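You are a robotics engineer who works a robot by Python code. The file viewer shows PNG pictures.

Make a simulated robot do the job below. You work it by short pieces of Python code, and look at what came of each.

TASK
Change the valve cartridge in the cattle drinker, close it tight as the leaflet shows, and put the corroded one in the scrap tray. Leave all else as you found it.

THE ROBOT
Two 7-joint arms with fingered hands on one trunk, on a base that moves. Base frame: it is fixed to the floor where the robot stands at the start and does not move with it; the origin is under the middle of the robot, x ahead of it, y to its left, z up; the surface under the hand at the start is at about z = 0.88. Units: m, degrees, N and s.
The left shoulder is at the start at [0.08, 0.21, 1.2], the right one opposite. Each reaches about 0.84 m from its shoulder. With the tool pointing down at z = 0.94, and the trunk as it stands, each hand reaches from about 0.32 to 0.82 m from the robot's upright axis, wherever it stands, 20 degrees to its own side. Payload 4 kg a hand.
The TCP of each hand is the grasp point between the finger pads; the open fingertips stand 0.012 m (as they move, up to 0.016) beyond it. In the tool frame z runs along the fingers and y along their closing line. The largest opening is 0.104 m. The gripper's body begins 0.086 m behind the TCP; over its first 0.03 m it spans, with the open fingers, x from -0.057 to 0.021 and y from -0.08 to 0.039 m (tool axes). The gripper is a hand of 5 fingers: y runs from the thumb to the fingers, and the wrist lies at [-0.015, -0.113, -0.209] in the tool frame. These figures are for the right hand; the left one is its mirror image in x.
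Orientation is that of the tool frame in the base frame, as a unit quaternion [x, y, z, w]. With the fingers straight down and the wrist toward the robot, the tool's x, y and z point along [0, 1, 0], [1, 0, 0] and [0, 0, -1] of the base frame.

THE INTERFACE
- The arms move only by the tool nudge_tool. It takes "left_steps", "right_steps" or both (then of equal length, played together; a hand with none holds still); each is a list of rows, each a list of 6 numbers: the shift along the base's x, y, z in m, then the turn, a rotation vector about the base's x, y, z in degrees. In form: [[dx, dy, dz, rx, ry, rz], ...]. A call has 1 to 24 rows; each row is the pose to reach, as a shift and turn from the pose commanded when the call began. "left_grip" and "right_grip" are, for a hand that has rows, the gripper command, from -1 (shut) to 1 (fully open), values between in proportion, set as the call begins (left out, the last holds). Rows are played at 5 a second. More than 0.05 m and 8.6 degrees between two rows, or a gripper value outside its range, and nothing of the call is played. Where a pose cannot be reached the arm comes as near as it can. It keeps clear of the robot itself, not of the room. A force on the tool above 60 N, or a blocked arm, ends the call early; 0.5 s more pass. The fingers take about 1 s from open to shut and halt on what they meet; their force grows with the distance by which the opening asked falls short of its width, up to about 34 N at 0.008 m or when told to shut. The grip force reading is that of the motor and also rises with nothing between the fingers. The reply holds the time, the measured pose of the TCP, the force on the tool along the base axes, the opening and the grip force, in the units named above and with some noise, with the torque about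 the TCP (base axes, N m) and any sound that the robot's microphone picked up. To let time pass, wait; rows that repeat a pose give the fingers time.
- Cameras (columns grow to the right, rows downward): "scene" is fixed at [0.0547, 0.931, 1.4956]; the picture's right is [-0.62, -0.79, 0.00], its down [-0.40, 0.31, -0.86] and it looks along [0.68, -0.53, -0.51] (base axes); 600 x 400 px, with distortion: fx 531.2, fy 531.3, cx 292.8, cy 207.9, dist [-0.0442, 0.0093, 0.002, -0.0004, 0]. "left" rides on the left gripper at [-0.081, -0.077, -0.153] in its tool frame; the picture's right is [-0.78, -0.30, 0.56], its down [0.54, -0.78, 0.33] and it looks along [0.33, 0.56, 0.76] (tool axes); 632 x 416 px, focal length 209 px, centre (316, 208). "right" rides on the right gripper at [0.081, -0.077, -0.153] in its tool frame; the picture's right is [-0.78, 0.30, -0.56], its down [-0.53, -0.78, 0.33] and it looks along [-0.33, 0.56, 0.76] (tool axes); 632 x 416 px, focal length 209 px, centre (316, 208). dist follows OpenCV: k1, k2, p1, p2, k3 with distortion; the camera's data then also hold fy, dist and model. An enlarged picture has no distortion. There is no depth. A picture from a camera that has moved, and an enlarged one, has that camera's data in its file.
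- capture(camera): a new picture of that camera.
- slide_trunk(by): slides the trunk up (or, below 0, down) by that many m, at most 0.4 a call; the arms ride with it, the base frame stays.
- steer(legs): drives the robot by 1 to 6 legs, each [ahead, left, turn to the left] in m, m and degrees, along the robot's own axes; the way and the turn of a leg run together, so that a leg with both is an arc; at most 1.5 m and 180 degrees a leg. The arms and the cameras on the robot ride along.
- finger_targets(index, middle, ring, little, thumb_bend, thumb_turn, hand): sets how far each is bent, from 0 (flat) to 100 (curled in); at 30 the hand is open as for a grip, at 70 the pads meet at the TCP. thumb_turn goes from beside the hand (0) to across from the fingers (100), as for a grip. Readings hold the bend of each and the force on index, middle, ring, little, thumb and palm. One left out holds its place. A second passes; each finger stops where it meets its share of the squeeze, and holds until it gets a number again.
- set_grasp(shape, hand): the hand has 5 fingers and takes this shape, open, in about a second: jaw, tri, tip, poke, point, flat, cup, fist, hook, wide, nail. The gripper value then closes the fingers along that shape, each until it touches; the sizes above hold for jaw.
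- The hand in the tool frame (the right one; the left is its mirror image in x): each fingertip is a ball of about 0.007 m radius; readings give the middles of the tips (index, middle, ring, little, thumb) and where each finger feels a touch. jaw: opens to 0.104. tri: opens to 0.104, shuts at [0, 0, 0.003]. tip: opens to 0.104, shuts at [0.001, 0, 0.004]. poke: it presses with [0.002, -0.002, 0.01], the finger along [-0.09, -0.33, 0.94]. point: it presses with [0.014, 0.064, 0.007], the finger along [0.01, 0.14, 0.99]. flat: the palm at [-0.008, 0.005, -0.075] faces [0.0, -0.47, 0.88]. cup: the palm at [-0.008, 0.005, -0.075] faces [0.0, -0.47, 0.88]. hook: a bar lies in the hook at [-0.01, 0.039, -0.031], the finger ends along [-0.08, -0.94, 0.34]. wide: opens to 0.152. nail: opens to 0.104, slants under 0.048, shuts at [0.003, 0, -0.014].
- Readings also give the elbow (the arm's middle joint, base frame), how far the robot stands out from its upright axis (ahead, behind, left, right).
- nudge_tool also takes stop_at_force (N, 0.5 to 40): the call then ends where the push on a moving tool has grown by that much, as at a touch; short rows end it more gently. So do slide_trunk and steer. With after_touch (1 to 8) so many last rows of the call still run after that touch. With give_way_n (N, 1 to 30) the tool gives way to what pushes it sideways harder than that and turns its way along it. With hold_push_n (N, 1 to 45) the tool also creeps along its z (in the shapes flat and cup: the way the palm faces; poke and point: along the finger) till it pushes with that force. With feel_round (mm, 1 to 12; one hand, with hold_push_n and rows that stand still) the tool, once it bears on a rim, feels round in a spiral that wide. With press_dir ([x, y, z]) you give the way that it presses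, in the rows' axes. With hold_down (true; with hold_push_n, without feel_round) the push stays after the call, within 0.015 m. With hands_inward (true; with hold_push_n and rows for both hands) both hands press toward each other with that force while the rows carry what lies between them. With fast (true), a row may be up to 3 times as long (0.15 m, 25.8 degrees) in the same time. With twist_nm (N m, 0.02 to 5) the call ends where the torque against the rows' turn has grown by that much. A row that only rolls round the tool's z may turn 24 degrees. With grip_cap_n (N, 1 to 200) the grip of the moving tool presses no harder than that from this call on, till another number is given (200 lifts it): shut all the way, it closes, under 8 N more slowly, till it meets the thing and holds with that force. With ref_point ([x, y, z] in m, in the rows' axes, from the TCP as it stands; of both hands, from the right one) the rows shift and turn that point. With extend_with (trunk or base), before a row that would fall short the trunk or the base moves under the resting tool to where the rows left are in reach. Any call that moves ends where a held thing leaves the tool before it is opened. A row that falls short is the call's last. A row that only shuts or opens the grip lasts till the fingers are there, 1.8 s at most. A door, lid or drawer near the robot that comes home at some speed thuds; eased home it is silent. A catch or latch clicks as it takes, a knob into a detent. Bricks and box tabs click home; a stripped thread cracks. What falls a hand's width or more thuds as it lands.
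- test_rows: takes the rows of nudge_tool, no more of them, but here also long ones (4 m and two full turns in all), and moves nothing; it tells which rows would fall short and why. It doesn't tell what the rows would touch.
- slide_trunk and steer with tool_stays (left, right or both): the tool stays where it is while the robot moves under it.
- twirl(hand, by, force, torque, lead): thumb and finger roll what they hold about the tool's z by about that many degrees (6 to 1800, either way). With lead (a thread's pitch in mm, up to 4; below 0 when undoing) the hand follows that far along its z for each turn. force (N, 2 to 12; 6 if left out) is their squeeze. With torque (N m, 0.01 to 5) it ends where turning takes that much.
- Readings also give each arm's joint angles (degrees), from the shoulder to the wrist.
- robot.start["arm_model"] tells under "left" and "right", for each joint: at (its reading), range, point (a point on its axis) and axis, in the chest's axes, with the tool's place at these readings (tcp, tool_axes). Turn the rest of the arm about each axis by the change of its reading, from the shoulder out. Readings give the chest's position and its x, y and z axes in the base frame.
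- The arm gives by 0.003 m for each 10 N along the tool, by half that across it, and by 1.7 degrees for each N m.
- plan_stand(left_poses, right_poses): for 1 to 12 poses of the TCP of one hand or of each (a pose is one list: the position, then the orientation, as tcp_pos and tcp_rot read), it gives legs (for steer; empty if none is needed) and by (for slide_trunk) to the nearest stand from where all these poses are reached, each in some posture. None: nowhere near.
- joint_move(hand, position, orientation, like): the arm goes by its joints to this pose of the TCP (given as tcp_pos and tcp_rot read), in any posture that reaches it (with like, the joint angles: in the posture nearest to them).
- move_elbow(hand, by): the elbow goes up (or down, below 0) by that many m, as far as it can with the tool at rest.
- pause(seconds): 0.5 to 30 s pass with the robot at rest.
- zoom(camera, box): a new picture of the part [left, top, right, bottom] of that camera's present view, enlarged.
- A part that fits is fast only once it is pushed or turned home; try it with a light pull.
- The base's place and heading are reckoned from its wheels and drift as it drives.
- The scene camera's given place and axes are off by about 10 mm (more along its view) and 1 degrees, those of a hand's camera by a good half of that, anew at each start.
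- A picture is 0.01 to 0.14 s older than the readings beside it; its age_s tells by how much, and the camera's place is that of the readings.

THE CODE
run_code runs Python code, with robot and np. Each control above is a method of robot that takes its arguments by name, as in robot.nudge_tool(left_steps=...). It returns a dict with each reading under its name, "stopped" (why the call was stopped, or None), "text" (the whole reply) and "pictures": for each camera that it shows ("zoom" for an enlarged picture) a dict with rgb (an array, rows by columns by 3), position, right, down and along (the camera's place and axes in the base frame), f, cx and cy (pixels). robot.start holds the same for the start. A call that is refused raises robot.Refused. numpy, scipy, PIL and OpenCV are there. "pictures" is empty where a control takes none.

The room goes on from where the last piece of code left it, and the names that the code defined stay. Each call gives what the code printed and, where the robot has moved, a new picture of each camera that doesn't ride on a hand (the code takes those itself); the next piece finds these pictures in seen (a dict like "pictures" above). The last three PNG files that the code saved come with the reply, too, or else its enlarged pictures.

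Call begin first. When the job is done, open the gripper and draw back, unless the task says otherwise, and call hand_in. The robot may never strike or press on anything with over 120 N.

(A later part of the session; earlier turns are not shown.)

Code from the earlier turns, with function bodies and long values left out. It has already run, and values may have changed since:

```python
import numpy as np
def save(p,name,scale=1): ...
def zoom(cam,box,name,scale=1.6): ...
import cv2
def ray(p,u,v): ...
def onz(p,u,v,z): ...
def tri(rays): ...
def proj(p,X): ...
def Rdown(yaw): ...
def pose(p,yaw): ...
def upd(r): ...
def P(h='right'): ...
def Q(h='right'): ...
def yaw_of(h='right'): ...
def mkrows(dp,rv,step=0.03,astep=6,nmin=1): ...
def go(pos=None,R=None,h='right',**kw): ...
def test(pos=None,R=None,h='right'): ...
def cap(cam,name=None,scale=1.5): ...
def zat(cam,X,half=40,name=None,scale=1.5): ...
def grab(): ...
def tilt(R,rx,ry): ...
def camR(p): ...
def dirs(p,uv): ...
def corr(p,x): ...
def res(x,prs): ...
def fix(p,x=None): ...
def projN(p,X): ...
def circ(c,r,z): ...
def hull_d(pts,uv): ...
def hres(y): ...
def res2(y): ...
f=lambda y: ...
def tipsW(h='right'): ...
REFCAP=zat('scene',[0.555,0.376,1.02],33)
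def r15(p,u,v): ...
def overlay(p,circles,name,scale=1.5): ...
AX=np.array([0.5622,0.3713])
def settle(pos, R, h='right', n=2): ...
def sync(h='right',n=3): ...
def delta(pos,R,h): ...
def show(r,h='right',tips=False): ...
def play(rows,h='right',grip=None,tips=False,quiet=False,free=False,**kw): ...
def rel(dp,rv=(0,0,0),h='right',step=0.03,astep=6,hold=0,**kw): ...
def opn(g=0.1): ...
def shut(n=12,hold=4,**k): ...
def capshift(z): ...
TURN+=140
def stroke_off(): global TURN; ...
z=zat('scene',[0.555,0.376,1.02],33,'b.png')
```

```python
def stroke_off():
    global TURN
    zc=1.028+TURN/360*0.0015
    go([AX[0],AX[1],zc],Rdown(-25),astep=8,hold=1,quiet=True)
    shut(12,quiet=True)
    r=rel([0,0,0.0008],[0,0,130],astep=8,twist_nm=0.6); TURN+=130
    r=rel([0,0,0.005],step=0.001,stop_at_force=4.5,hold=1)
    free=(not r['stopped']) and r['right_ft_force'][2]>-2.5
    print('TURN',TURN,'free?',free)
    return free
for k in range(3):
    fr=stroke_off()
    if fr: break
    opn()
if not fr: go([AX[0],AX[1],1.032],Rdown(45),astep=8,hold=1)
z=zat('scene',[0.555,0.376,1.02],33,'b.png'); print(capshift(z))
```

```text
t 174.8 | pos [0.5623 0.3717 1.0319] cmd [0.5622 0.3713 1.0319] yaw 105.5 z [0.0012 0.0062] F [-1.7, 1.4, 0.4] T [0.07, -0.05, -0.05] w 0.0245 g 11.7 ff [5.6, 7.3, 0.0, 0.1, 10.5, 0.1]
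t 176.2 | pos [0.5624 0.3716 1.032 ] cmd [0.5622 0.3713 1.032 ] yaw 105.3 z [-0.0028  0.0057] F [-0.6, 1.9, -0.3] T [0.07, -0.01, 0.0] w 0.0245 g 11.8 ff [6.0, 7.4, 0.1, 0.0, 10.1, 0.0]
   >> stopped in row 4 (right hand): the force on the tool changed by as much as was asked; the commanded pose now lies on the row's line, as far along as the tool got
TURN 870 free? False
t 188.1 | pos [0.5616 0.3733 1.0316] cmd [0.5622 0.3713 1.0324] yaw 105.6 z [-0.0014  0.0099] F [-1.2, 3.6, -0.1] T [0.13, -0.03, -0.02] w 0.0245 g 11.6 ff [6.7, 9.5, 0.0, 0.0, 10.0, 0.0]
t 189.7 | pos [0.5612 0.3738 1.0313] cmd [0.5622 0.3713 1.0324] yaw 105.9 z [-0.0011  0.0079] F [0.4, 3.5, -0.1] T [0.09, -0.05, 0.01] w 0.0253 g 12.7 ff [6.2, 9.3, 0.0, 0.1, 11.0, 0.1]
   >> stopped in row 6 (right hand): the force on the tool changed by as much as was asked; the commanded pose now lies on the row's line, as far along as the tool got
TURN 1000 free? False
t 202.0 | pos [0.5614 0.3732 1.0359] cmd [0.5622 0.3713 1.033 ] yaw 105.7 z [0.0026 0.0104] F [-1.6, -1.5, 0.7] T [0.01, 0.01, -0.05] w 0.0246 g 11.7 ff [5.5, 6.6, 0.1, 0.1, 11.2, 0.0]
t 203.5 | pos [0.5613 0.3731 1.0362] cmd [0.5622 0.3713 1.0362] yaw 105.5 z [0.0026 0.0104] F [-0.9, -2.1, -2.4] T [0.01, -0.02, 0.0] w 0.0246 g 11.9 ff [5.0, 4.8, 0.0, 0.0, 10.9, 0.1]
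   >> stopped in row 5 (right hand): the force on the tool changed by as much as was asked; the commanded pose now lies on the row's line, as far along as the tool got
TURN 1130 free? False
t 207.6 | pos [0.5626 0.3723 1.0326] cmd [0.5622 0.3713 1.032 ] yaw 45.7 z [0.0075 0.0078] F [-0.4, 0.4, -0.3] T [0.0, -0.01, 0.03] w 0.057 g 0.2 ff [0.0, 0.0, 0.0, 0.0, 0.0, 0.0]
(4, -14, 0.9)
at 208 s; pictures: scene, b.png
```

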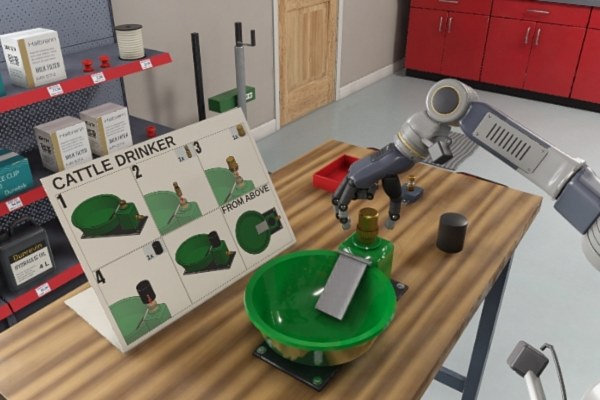

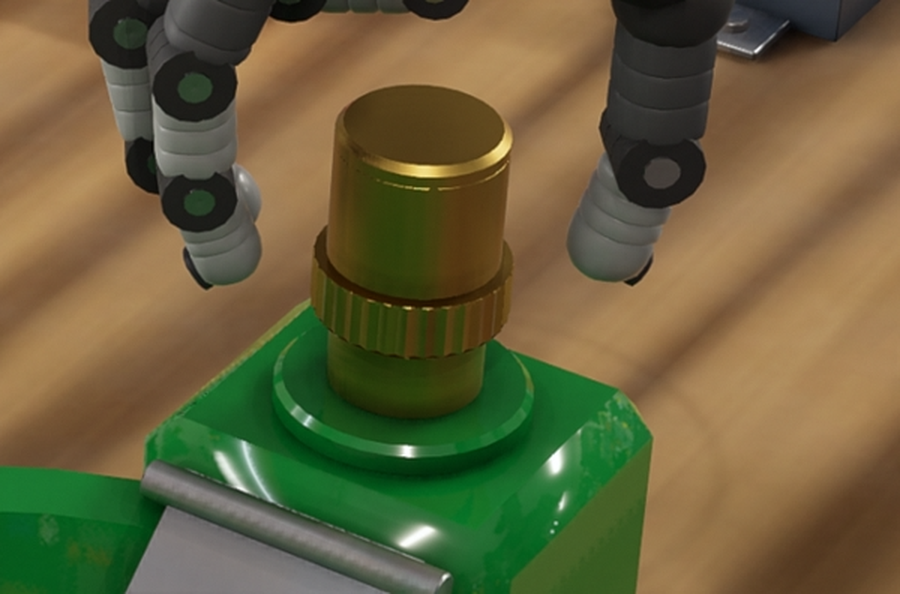

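```python
for k in range(3):
    fr=stroke_off()
    if fr: break
    opn()
if not fr: go([AX[0],AX[1],1.034],Rdown(45),astep=8,hold=1)
z=zat('scene',[0.555,0.376,1.02],33,'b.png'); print(capshift(z))
```

```text
t 216.9 | pos [0.5598 0.3734 1.0342] cmd [0.5622 0.3713 1.0335] yaw 105.9 z [0.002  0.0144] F [-3.3, -0.1, 2.0] T [0.13, -0.04, -0.04] w 0.0239 g 11.6 ff [6.7, 8.2, 0.0, 0.1, 12.0, 0.0]
t 218.3 | pos [0.5597 0.3732 1.0345] cmd [0.5622 0.3713 1.0345] yaw 105.6 z [-0.0016  0.0119] F [-2.3, 0.3, -0.9] T [0.09, 0.01, -0.03] w 0.024 g 11.9 ff [6.7, 7.4, 0.0, 0.1, 11.4, 0.1]
   >> stopped in row 5 (right hand): the force on the tool changed by as much as was asked; the commanded pose now lies on the row's line, as far along as the tool got
TURN 1260 free? False
t 230.1 | pos [0.5608 0.3731 1.0331] cmd [0.5622 0.3713 1.034 ] yaw 105.9 z [0.0026 0.0105] F [-1.8, -1.0, -0.3] T [0.06, 0.02, -0.05] w 0.0257 g 12.1 ff [7.2, 7.8, 0.0, 0.0, 11.9, 0.1]
t 231.6 | pos [0.5608 0.3732 1.0333] cmd [0.5622 0.3713 1.034 ] yaw 105.7 z [-0.0014  0.0099] F [-0.7, -2.5, -1.3] T [0.07, 0.01, -0.01] w 0.0257 g 12.2 ff [6.6, 6.7, 0.1, 0.1, 11.3, 0.0]
   >> stopped in row 5 (right hand): the force on the tool changed by as much as was asked; the commanded pose now lies on the row's line, as far along as the tool got
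TURN 1390 free? False
t 244.1 | pos [0.5631 0.3734 1.0346] cmd [0.5622 0.3713 1.0346] yaw 106.1 z [0.0011 0.0062] F [2.0, 2.5, -0.3] T [0.06, -0.04, 0.03] w 0.0244 g 11.4 ff [5.8, 5.0, 0.1, 0.0, 8.4, 0.0]
t 245.6 | pos [0.5615 0.3728 1.0395] cmd [0.5622 0.3713 1.0396] yaw 105.6 z [0.0014 0.0042] F [0.2, 0.5, -0.2] T [-0.03, -0.02, 0.0] w 0.0252 g 8.2 ff [5.4, 3.8, 0.0, 0.0, 8.9, 0.0]
TURN 1520 free? True
(-12, 172, 0.85)
at 246 s; pictures: scene, b.png
```

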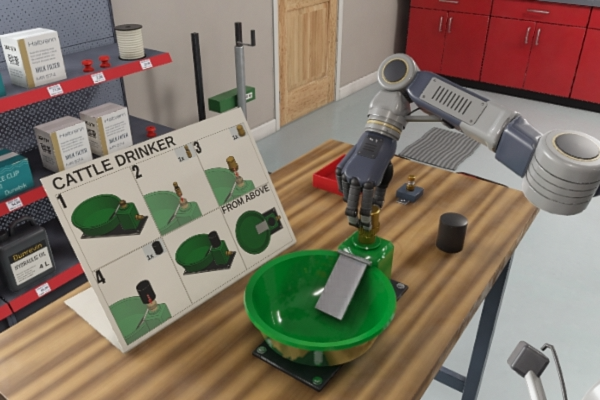

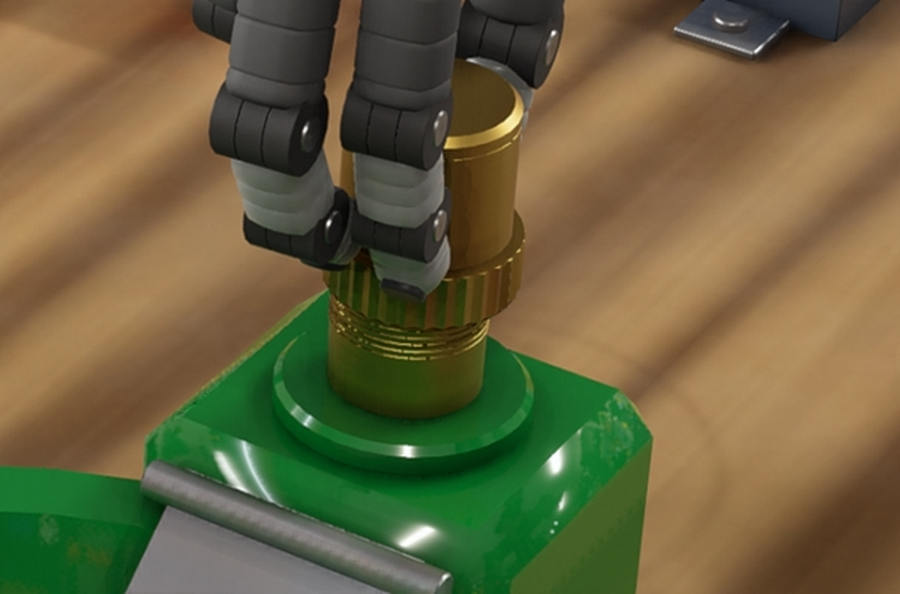

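```python
rel([0,0,0.055],step=0.004,stop_at_force=4)
z=zat('scene',[0.555,0.376,1.04],40,'a.png')
```

```text
t 248.8 | pos [0.5623 0.3739 1.0947] cmd [0.5622 0.3713 1.0946] yaw 105.6 z [0.0014 0.0042] F [0.1, 0.7, -2.4] T [0.0, 0.01, 0.06] w 0.0254 g 11.9 ff [7.2, 5.3, 0.1, 0.0, 11.7, 0.1]
at 249 s; pictures: scene, a.png
```

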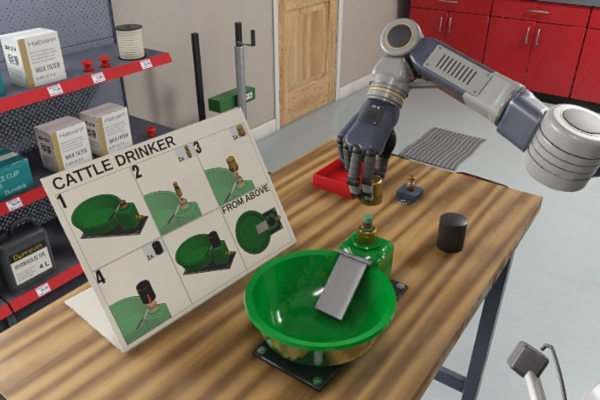

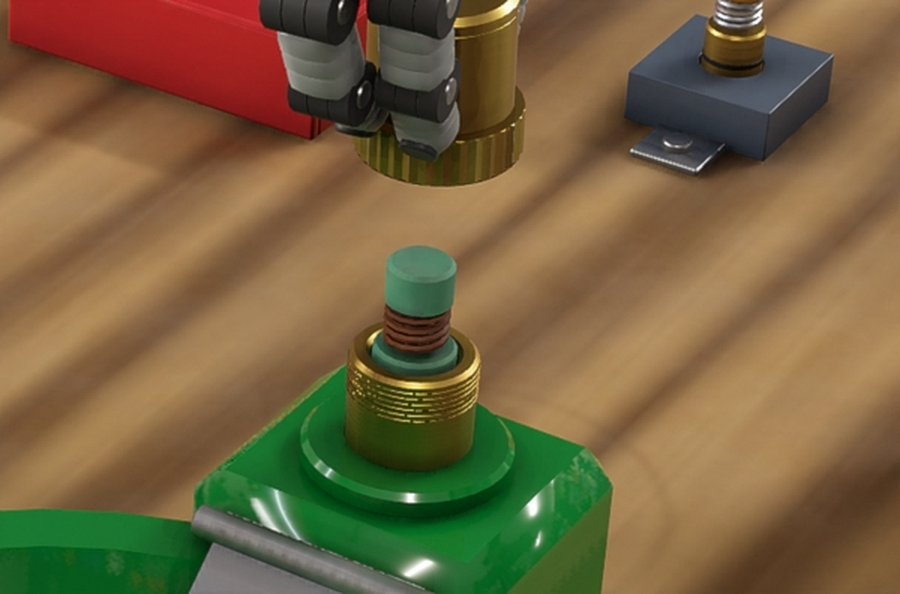

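```python
REFOLD=zat('scene',[0.555,0.376,1.02],33); save(REFOLD,'refold.png')
go([0.60,0.32,1.11],Rdown(30),astep=7)
go([0.67,0.195,1.06],Rdown(16))
go([0.67,0.195,0.925],Rdown(16),step=0.02,hold=1)
rel([0,0,-0.035],step=0.002,stop_at_force=2.5)
zat('scene',P(),33,'a.png')
zat('right',P(),50,'b.png')
```

```text
t 251.4 | pos [0.5999 0.323  1.1112] cmd [0.6  0.32 1.11] yaw 30.5 z [0.0047 0.0042] F [-0.3, 0.2, -2.0] T [0.04, 0.0, 0.0] w 0.0252 g 12.5 ff [7.0, 5.5, 0.1, 0.1, 11.9, 0.0]
t 253.1 | pos [0.6712 0.1963 1.0613] cmd [0.67  0.195 1.06 ] yaw 16.7 z [ 0.0088 -0.0016] F [-0.9, 1.1, -2.1] T [0.01, -0.05, 0.0] w 0.0237 g 11.6 ff [5.9, 6.0, 0.1, 0.0, 11.3, 0.1]
t 255.1 | pos [0.6705 0.1961 0.9249] cmd [0.6701 0.1953 0.925 ] yaw 16.7 z [ 0.0088 -0.0016] F [0.5, -0.7, -1.3] T [-0.01, 0.02, 0.0] w 0.0236 g 11.5 ff [5.8, 6.0, 0.1, 0.0, 11.3, 0.1]
t 258.6 | pos [0.6683 0.1963 0.9015] cmd [0.6701 0.1953 0.9015] yaw 16.7 z [ 0.0088 -0.0016] F [0.7, -0.2, -0.4] T [0.01, -0.04, -0.01] w 0.0236 g 11.8 ff [6.2, 5.9, 0.1, 0.1, 11.3, 0.0]
   >> stopped in row 15 (right hand): the force on the tool changed by as much as was asked; the commanded pose now lies on the row's line, as far along as the tool got
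at 259 s; pictures: scene, refold.png, a.png, b.png
```

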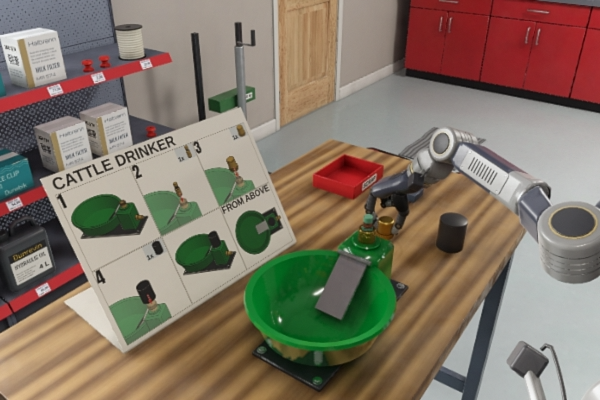

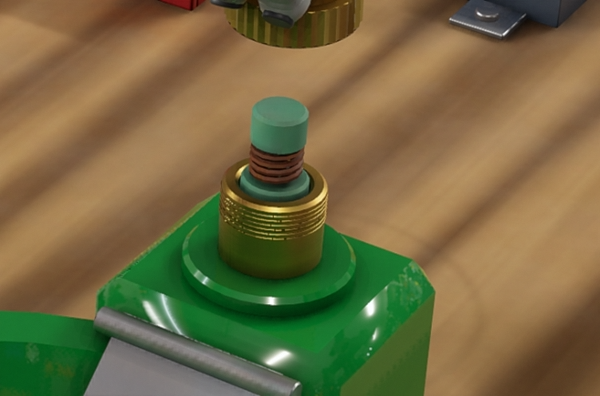

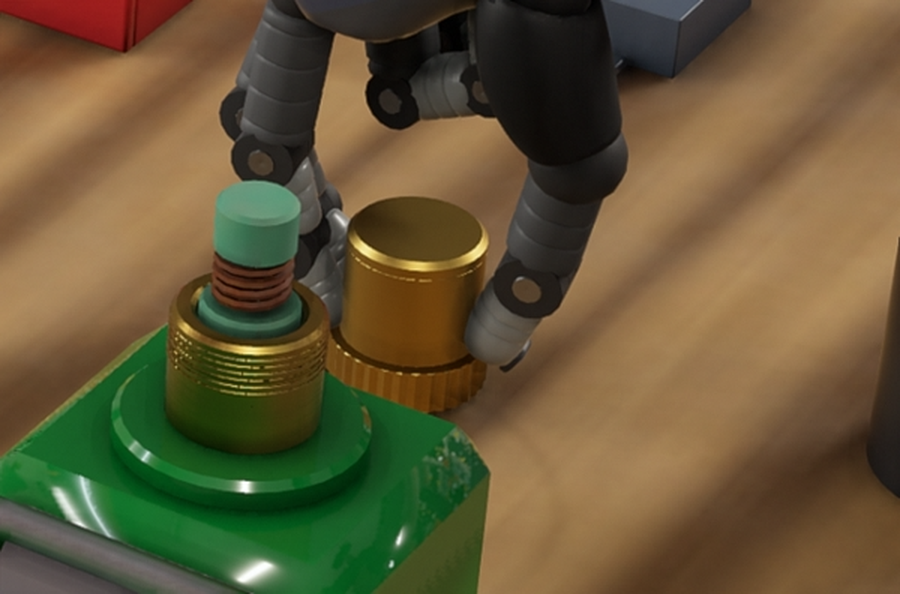

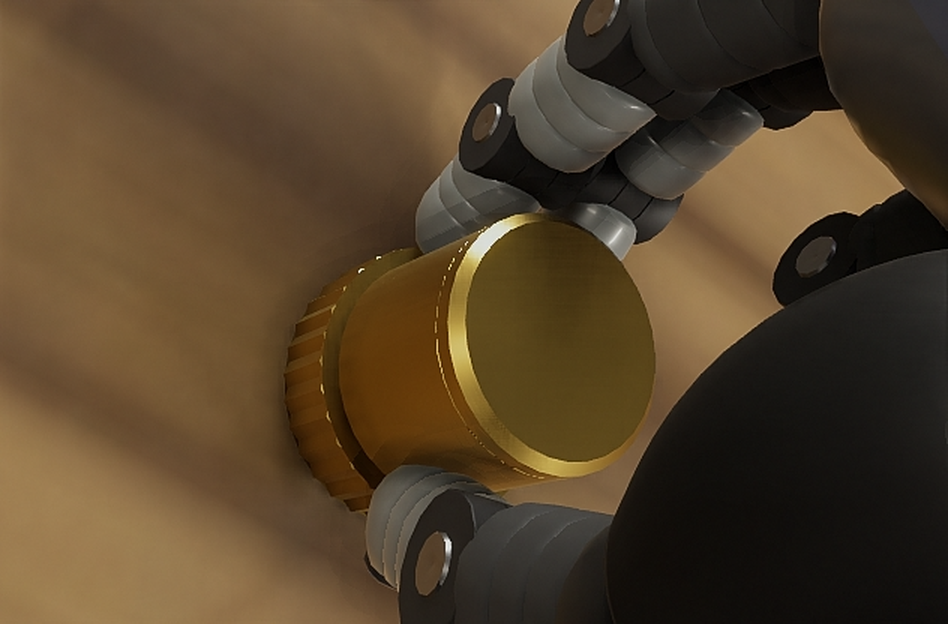

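```python
CAPPUT=P().copy()
opn(0.2); rel([0,0,0],hold=1)
rel([0,0,0.06],step=0.015)
cp1=fix(zat('right',[0.669,0.196,0.905],34))
rel([0,0,0.13],step=0.025)
go([AX[0],AX[1],1.085],Rdown(0),hold=2)
o1=fix(zat('right',[AX[0],AX[1],1.02],34,'a.png'))
go([AX[0],AX[1],1.085],Rdown(85),hold=2,astep=8)
o2=fix(zat('right',[AX[0],AX[1],1.02],34,'b.png'))
```

```text
t 260.9 | pos [0.668  0.196  0.9018] cmd [0.6701 0.1953 0.9015] yaw 16.7 z [ 0.0088 -0.0016] F [-0.1, 0.0, -1.1] T [0.02, 0.0, 0.0] w 0.0634 g 0.1 ff [0.0, 0.0, 0.1, 0.0, 0.0, 0.0]
t 262.3 | pos [0.6687 0.1959 0.962 ] cmd [0.6698 0.1954 0.9616] yaw 16.7 z [ 0.0088 -0.0016] F [-0.3, 0.8, -0.6] T [-0.01, 0.02, -0.02] w 0.0636 g 0.1 ff [0.1, 0.0, 0.0, 0.1, 0.0, 0.0]
t 264.0 | pos [0.6688 0.1955 1.092 ] cmd [0.6695 0.1954 1.0917] yaw 16.7 z [ 0.0088 -0.0016] F [-0.2, 0.0, 0.2] T [-0.03, -0.01, -0.01] w 0.0636 g 0.1 ff [0.0, 0.0, 0.1, 0.0, 0.1, 0.1]
t 266.0 | pos [0.5617 0.3728 1.0844] cmd [0.5621 0.3717 1.0848] yaw 0.2 z [ 0.0057 -0.0028] F [0.6, -0.1, -0.4] T [-0.01, 0.01, 0.0] w 0.0636 g 0.0 ff [0.1, 0.0, 0.1, 0.1, 0.1, 0.1]
t 268.7 | pos [0.5615 0.3716 1.0848] cmd [0.5622 0.3713 1.085 ] yaw 85.3 z [-0.0001 -0.002 ] F [0.1, -0.5, 0.5] T [-0.01, -0.03, 0.01] w 0.0636 g 0.0 ff [0.0, 0.0, 0.0, 0.0, 0.0, 0.0]
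at 269 s; pictures: scene, a.png, b.png
```

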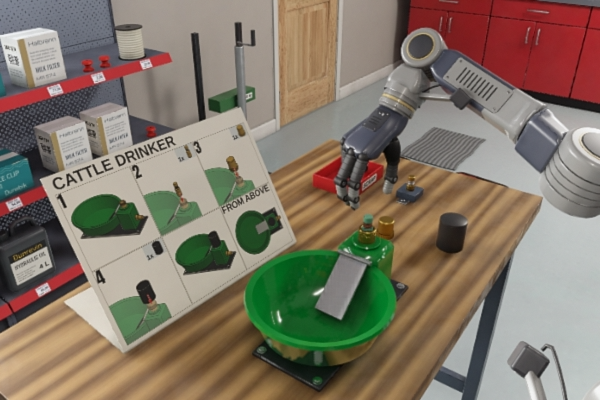

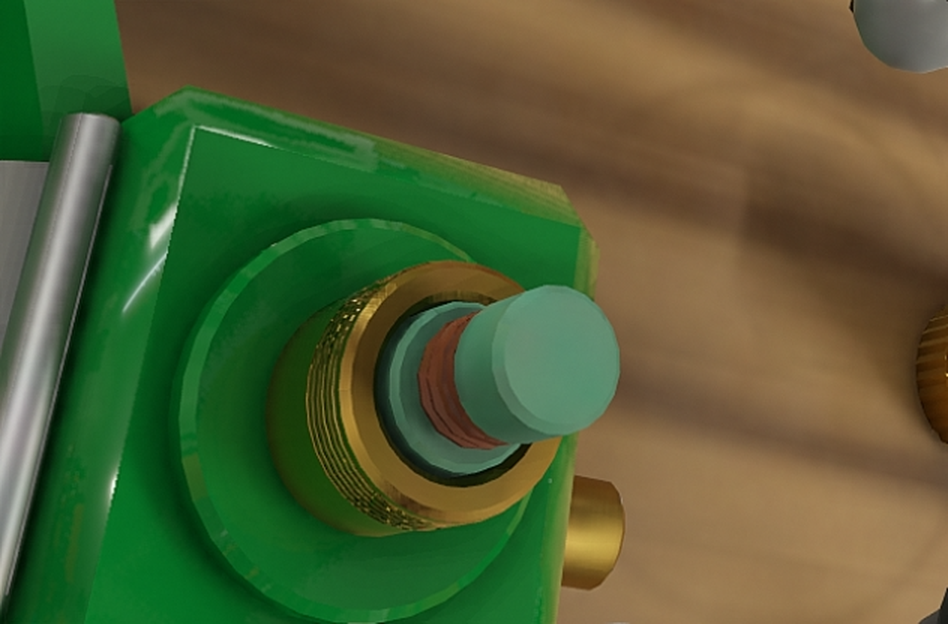

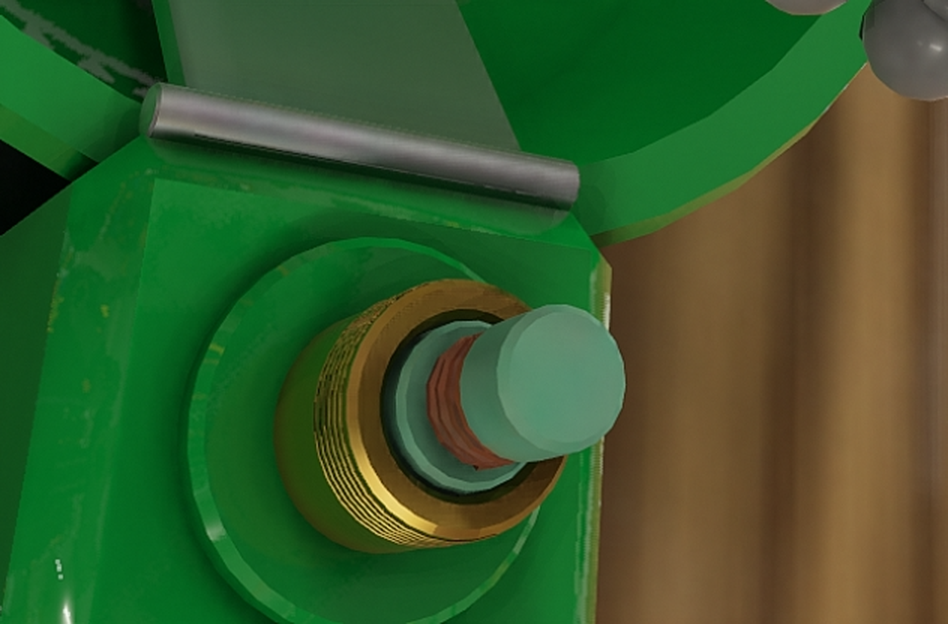

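```python
OT,e=tri([r15(o1,558,359),r15(o2,563,378)]); print('old top',OT,e)
SE,e=tri([r15(o1,455,394),r15(o2,460,406)]); print('seat top',SE,e)
cs=[(OT,0.008,OT[2]-0.001),(OT,0.008,OT[2]-0.011),(SE,0.011,SE[2]),(SE,0.0155,SE[2]-0.001)]
overlay(o1,cs,'a.png');overlay(o2,cs,'b.png')
go([OT[0],OT[1],1.06],Rdown(40),astep=8,grip=-0.1,hold=1)
go([OT[0],OT[1],OT[2]-0.003],Rdown(40),step=0.006,hold=2,tips=True)
zat('scene',[0.555,0.376,1.02],33,'c.png')
```

```text
old top [0.5635 0.3706 1.0392] [0.0006, 0.0006]
seat top [0.5629 0.3705 1.014 ] [0.0008, 0.0008]
t 270.3 | pos [0.5635 0.3717 1.0594] cmd [0.5635 0.3708 1.0598] yaw 39.9 z [0. 0.] F [0.1, -0.3, 0.8] T [0.0, -0.01, 0.02] w 0.0463 g 0.0 ff [0.0, 0.0, 0.0, 0.0, 0.1, 0.0]
t 271.6 | pos [0.5629 0.3715 1.0359] cmd [0.5633 0.3708 1.0361] yaw 40.1 z [-0.0018  0.0008] F [-0.3, 0.7, -0.2] T [0.0, 0.0, -0.01] w 0.0463 g 0.0 ff [0.0, 0.0, 0.1, 0.0, 0.0, 0.1]
   >> right joints allow a turn about the tool's z of: [110.0, -120.0]
   tips [[0.0079, 0.0301, 0.0041], [-0.0085, 0.0298, 0.0022], [-0.0247, -0.0071, -0.0553], [-0.0364, -0.0079, -0.0607], [0.0007, -0.0304, 0.0016]] bend [52.0, 52.0, 95.0, 96.0, 52.0, 100.0] joints [-72.2, 81.1, 71.2, 85.1, -58.6, -76.6, -33.2]
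at 272 s; pictures: scene, a.png, b.png, c.png
```

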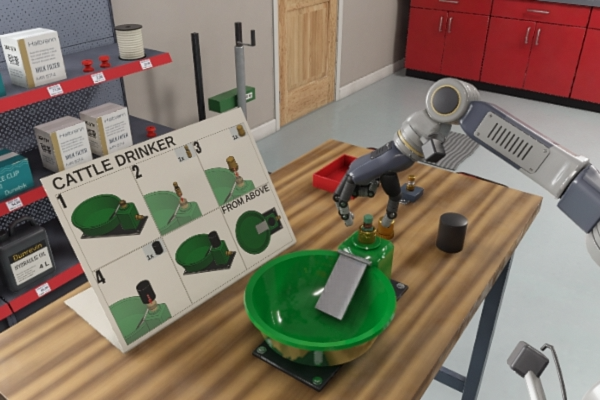

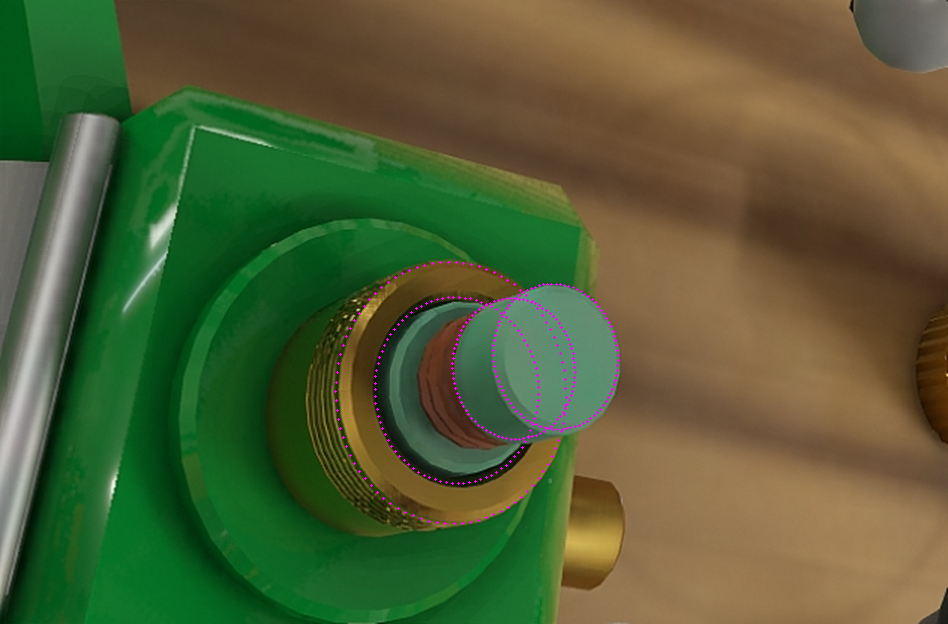

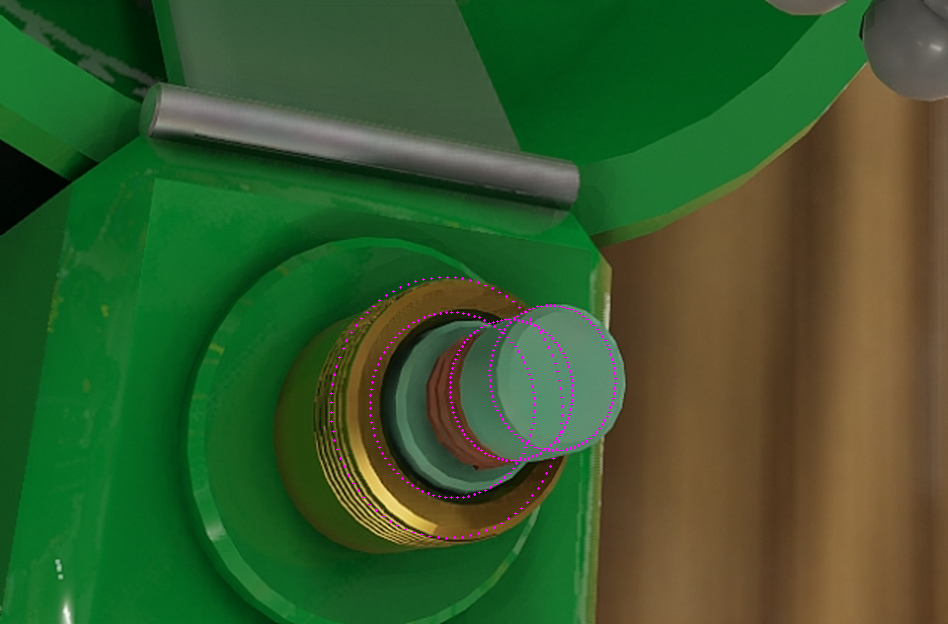

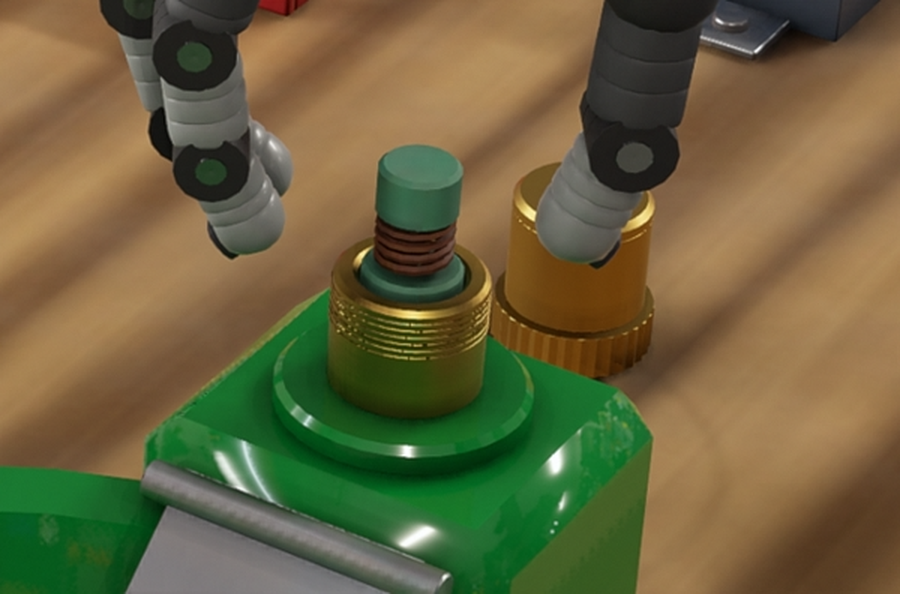

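```python
rel([0,0,0.002],hold=1)
shut(10,hold=5,tips=True)
OLDGRIP=P().copy()
zat('scene',[0.555,0.376,1.02],33,'a.png')
zat('right',P(),34,'b.png')
rel([0,0,0.012],step=0.002,stop_at_force=10,tips=True)
zat('scene',[0.555,0.376,1.02],33,'c.png')
```

```text
t 272.1 | pos [0.5633 0.3714 1.0381] cmd [0.5633 0.3708 1.0381] yaw 40.1 z [0. 0.] F [0.0, 0.0, 0.6] T [-0.01, 0.01, 0.01] w 0.0463 g 0.0 ff [0.0, 0.0, 0.0, 0.1, 0.0, 0.0]
t 275.0 | pos [0.5632 0.3715 1.0379] cmd [0.5633 0.3708 1.0381] yaw 40.1 z [0. 0.] F [0.0, -0.2, 0.1] T [0.01, 0.0, -0.03] w 0.0086 g 6.7 ff [3.6, 2.0, 0.0, 0.1, 4.7, 0.1]
   >> right joints allow a turn about the tool's z of: [110.0, -120.0]
   tips [[0.0086, 0.0116, 0.004], [-0.009, 0.0074, 0.0033], [-0.0252, -0.0068, -0.062], [-0.0366, -0.0069, -0.0678], [-0.0007, -0.0145, 0.0032]] bend [67.0, 70.0, 100.0, 100.0, 65.0, 100.0] joints [-72.2, 81.2, 71.0, 85.3, -58.8, -76.8, -33.2]
t 276.7 | pos [0.5634 0.371  1.0508] cmd [0.5634 0.3708 1.0503] yaw 40.1 z [0. 0.] F [-0.3, 0.2, -0.4] T [-0.02, -0.04, 0.0] w 0.009 g 10.3 ff [6.5, 2.0, 0.0, 0.1, 7.8, 0.1]
   >> right joints allow a turn about the tool's z of: [110.0, -120.0]
   tips [[0.0094, 0.0098, 0.0039], [-0.009, 0.0074, 0.0033], [-0.025, -0.0049, -0.0642], [-0.0371, -0.0062, -0.0699], [0.0, -0.0132, 0.0022]] bend [68.0, 70.0, 100.0, 100.0, 65.0, 100.0] joints [-71.8, 82.4, 69.8, 85.0, -59.7, -78.1, -33.0]
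at 277 s; pictures: scene, a.png, b.png, c.png
```

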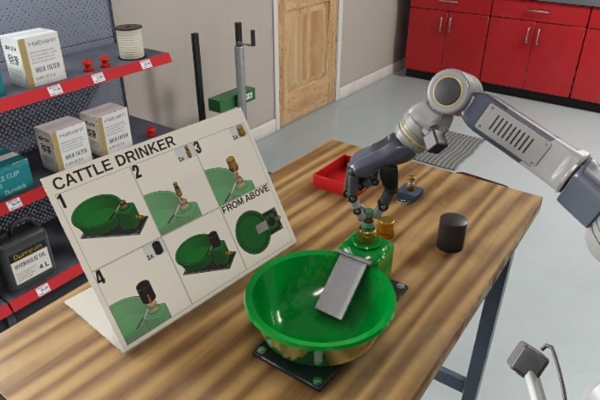

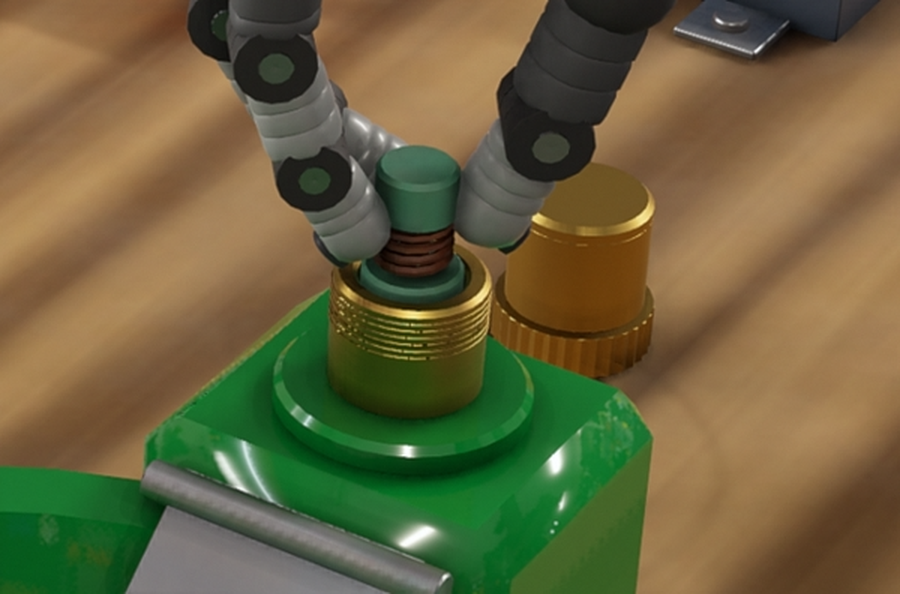

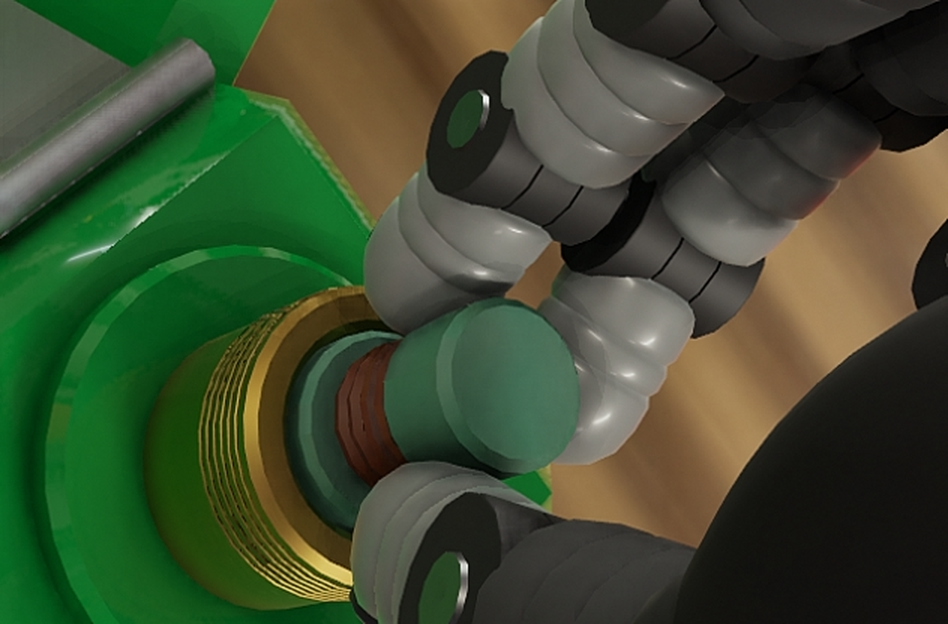

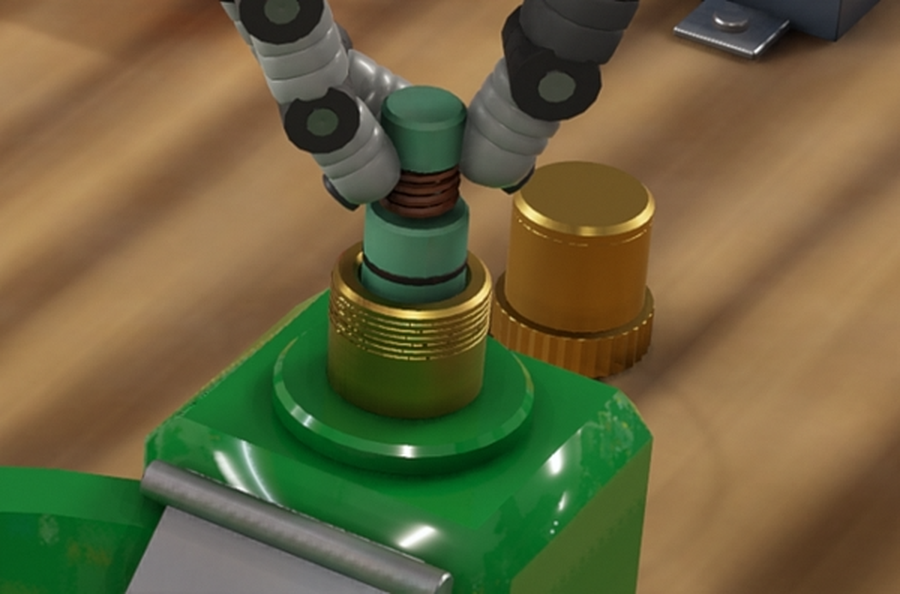

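```python
rel([0,0,0.04],step=0.004,stop_at_force=5)
zat('scene',[0.555,0.376,1.04],40,'a.png')
e1=fix(zat('right',[SE[0],SE[1],1.04],40,'b.png'))
go([0.70,0.18,1.09],Rdown(16))
go([0.79,0.11,1.03],Rdown(10),hold=1)
t1=fix(cap('right','c.png'))
test([0.88,0.08,0.925],Rdown(10))
```

```text
t 279.2 | pos [0.5637 0.3707 1.09  ] cmd [0.5634 0.3708 1.0903] yaw 40.1 z [-0.0027 -0.001 ] F [0.1, 0.4, -2.3] T [0.04, -0.01, -0.01] w 0.009 g 10.2 ff [7.7, 2.5, 0.0, 0.1, 7.8, 0.0]
t 281.2 | pos [0.701  0.1789 1.0895] cmd [0.7002 0.1797 1.0899] yaw 16.5 z [0.0008 0.0044] F [-0.7, -0.4, -1.0] T [-0.02, -0.01, -0.01] w 0.009 g 10.2 ff [7.7, 2.5, 0.1, 0.0, 7.6, 0.1]
t 282.8 | pos [0.7893 0.1109 1.0302] cmd [0.7898 0.1102 1.0301] yaw 10.2 z [0.0054 0.0033] F [-0.4, -0.2, -0.5] T [0.0, -0.01, 0.01] w 0.009 g 10.5 ff [7.6, 2.5, 0.0, 0.1, 7.7, 0.0]
every row is in reach
right fingertips at the last pose, as now bent (base frame): [[0.889, 0.09, 0.921], [0.889, 0.073, 0.922], [0.881, 0.055, 0.99], [0.881, 0.043, 0.995], [0.868, 0.078, 0.923]]
at 283 s; pictures: scene, a.png, b.png, c.png
```

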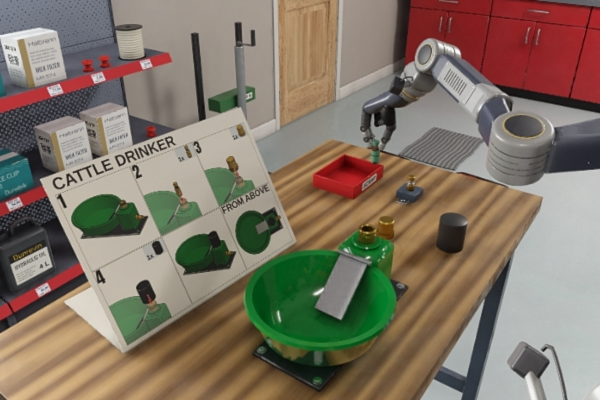

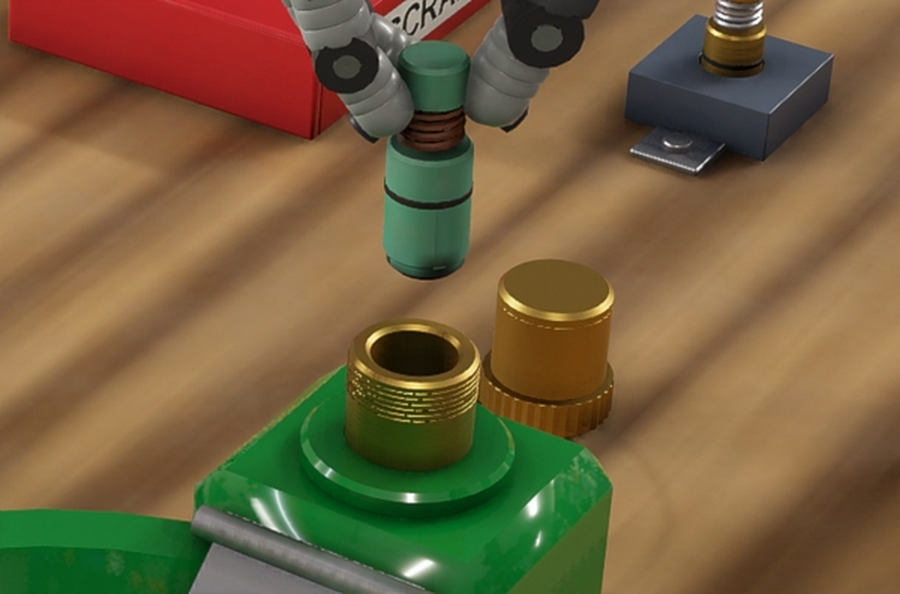

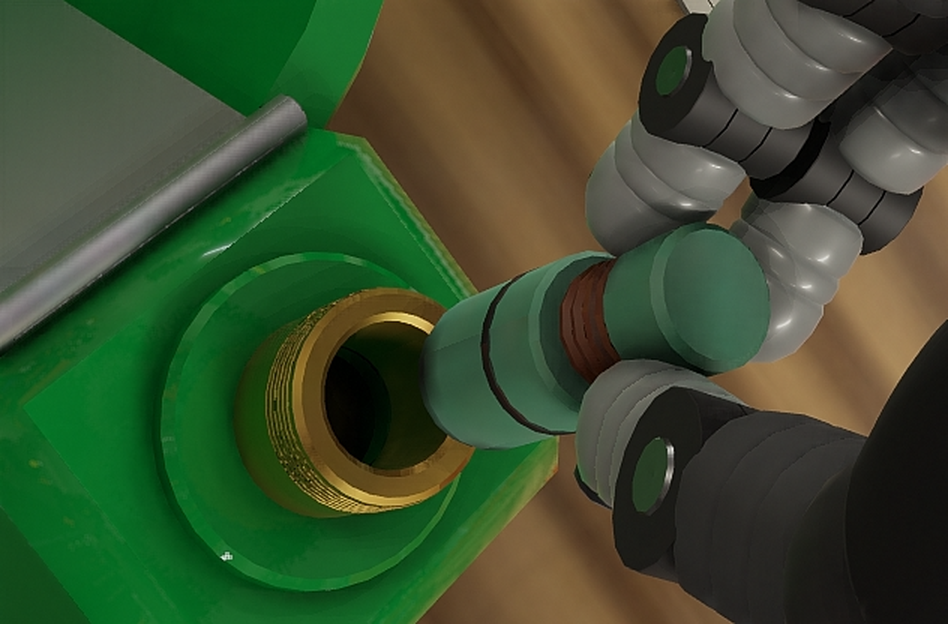

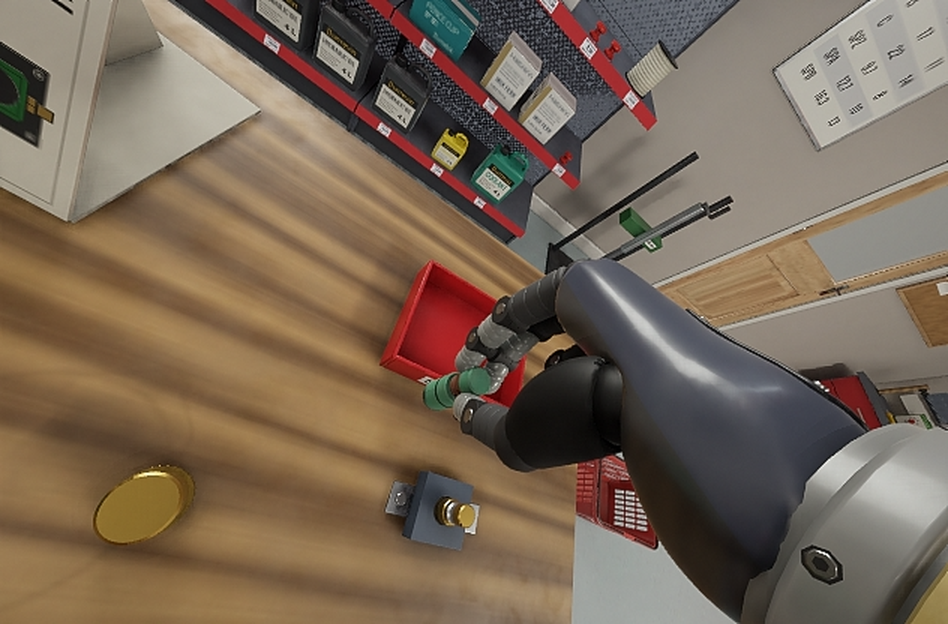

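```python
a=onz(t1,380/1.5,364/1.5,0.877); b=onz(t1,398/1.5,356/1.5,0.909); c=onz(t1,431/1.5,261/1.5,0.909)
print(a,b,c)
u=(c-b)/np.linalg.norm(c-b); v=np.array([u[1],-u[0],0])
TR=(b+c)/2+v*0.073; print(TR)
TRP=TR-u*0.008
test([TRP[0],TRP[1],0.97],Rdown(12))
go([TRP[0],TRP[1],0.985],Rdown(12),step=0.02,hold=1,tips=True)
zat('scene',[TR[0],TR[1],0.93],45,'a.png')
zat('right',P(),80,'b.png')
```

```text
[0.8248 0.1399 0.877 ] [0.8286 0.1356 0.909 ] [0.9406 0.1706 0.909 ]
[0.9064 0.0834 0.909 ]
every row is in reach
right fingertips at the last pose, as now bent (base frame): [[0.907, 0.091, 0.966], [0.908, 0.074, 0.967], [0.9, 0.056, 1.035], [0.901, 0.044, 1.04], [0.887, 0.079, 0.968]]
t 284.9 | pos [0.9004 0.0805 0.985 ] cmd [0.8991 0.0809 0.985 ] yaw 11.6 z [ 0.0031 -0.0025] F [0.3, 0.3, -0.2] T [0.0, 0.01, 0.0] w 0.0087 g 10.2 ff [7.3, 2.5, 0.1, 0.1, 7.3, 0.0]
   >> right joints allow a turn about the tool's z of: [40.0, -10.0]
   tips [[0.0078, 0.0102, 0.0035], [-0.009, 0.0074, 0.0033], [-0.025, -0.0049, -0.0642], [-0.0371, -0.0062, -0.0699], [-0.001, -0.0131, 0.0027]] bend [68.0, 70.0, 100.0, 100.0, 65.0, 100.0] joints [-0.3, 86.2, 72.4, 20.7, -61.3, -56.7, -18.4]
at 285 s; pictures: scene, a.png, b.png
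```

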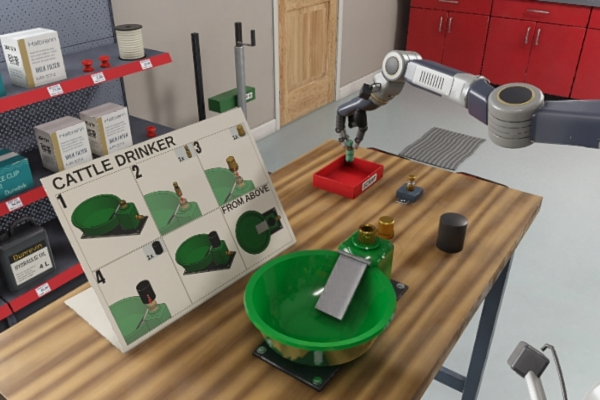

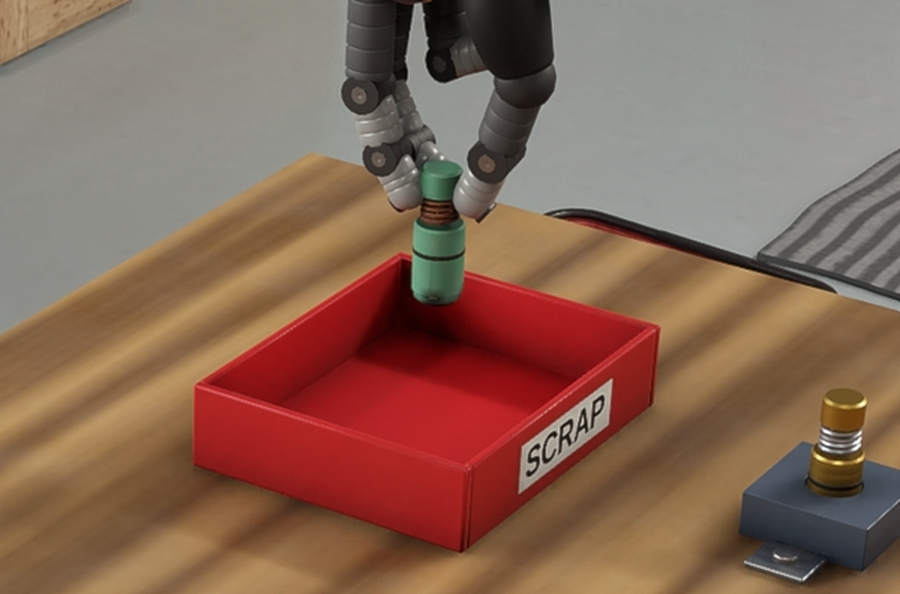

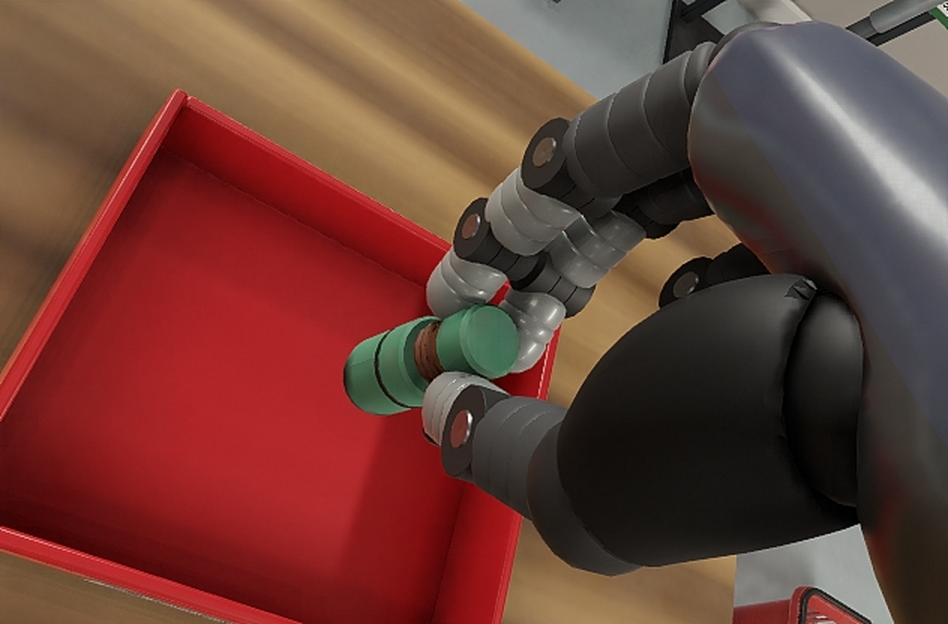

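```python
go([TRP[0]-0.008,TRP[1]-0.002,0.947],Rdown(12),step=0.008,hold=1)
rel([0,0,-0.03],step=0.0015,stop_at_force=2.2,tips=True)
zat('scene',[TR[0],TR[1],0.92],33,'a.png')
zat('right',P(),60,'b.png')
```

```text
t 286.3 | pos [0.8918 0.0788 0.9455] cmd [0.891  0.079  0.9466] yaw 12.2 z [ 0.0003 -0.0028] F [-0.7, 0.4, -1.6] T [0.01, 0.0, -0.03] w 0.0087 g 9.4 ff [7.2, 2.6, 0.0, 0.0, 7.2, 0.0]
t 289.4 | pos [0.8907 0.0791 0.9307] cmd [0.891  0.079  0.9307] yaw 12.2 z [ 0.0003 -0.0028] F [0.1, -0.5, -0.1] T [-0.01, -0.01, -0.03] w 0.0087 g 10.1 ff [7.3, 2.7, 0.0, 0.0, 7.5, 0.0]
   >> right joints allow a turn about the tool's z of: [40.0, -20.0]
   >> stopped in row 13 (right hand): the force on the tool changed by as much as was asked; the commanded pose now lies on the row's line, as far along as the tool got
   tips [[0.0078, 0.0102, 0.0035], [-0.009, 0.0074, 0.0033], [-0.025, -0.0049, -0.0642], [-0.0371, -0.0062, -0.0699], [-0.001, -0.0131, 0.0027]] bend [68.0, 70.0, 100.0, 100.0, 65.0, 100.0] joints [-2.3, 80.1, 74.9, 24.6, -58.8, -52.1, -22.7]
at 289 s; pictures: scene, a.png, b.png
```

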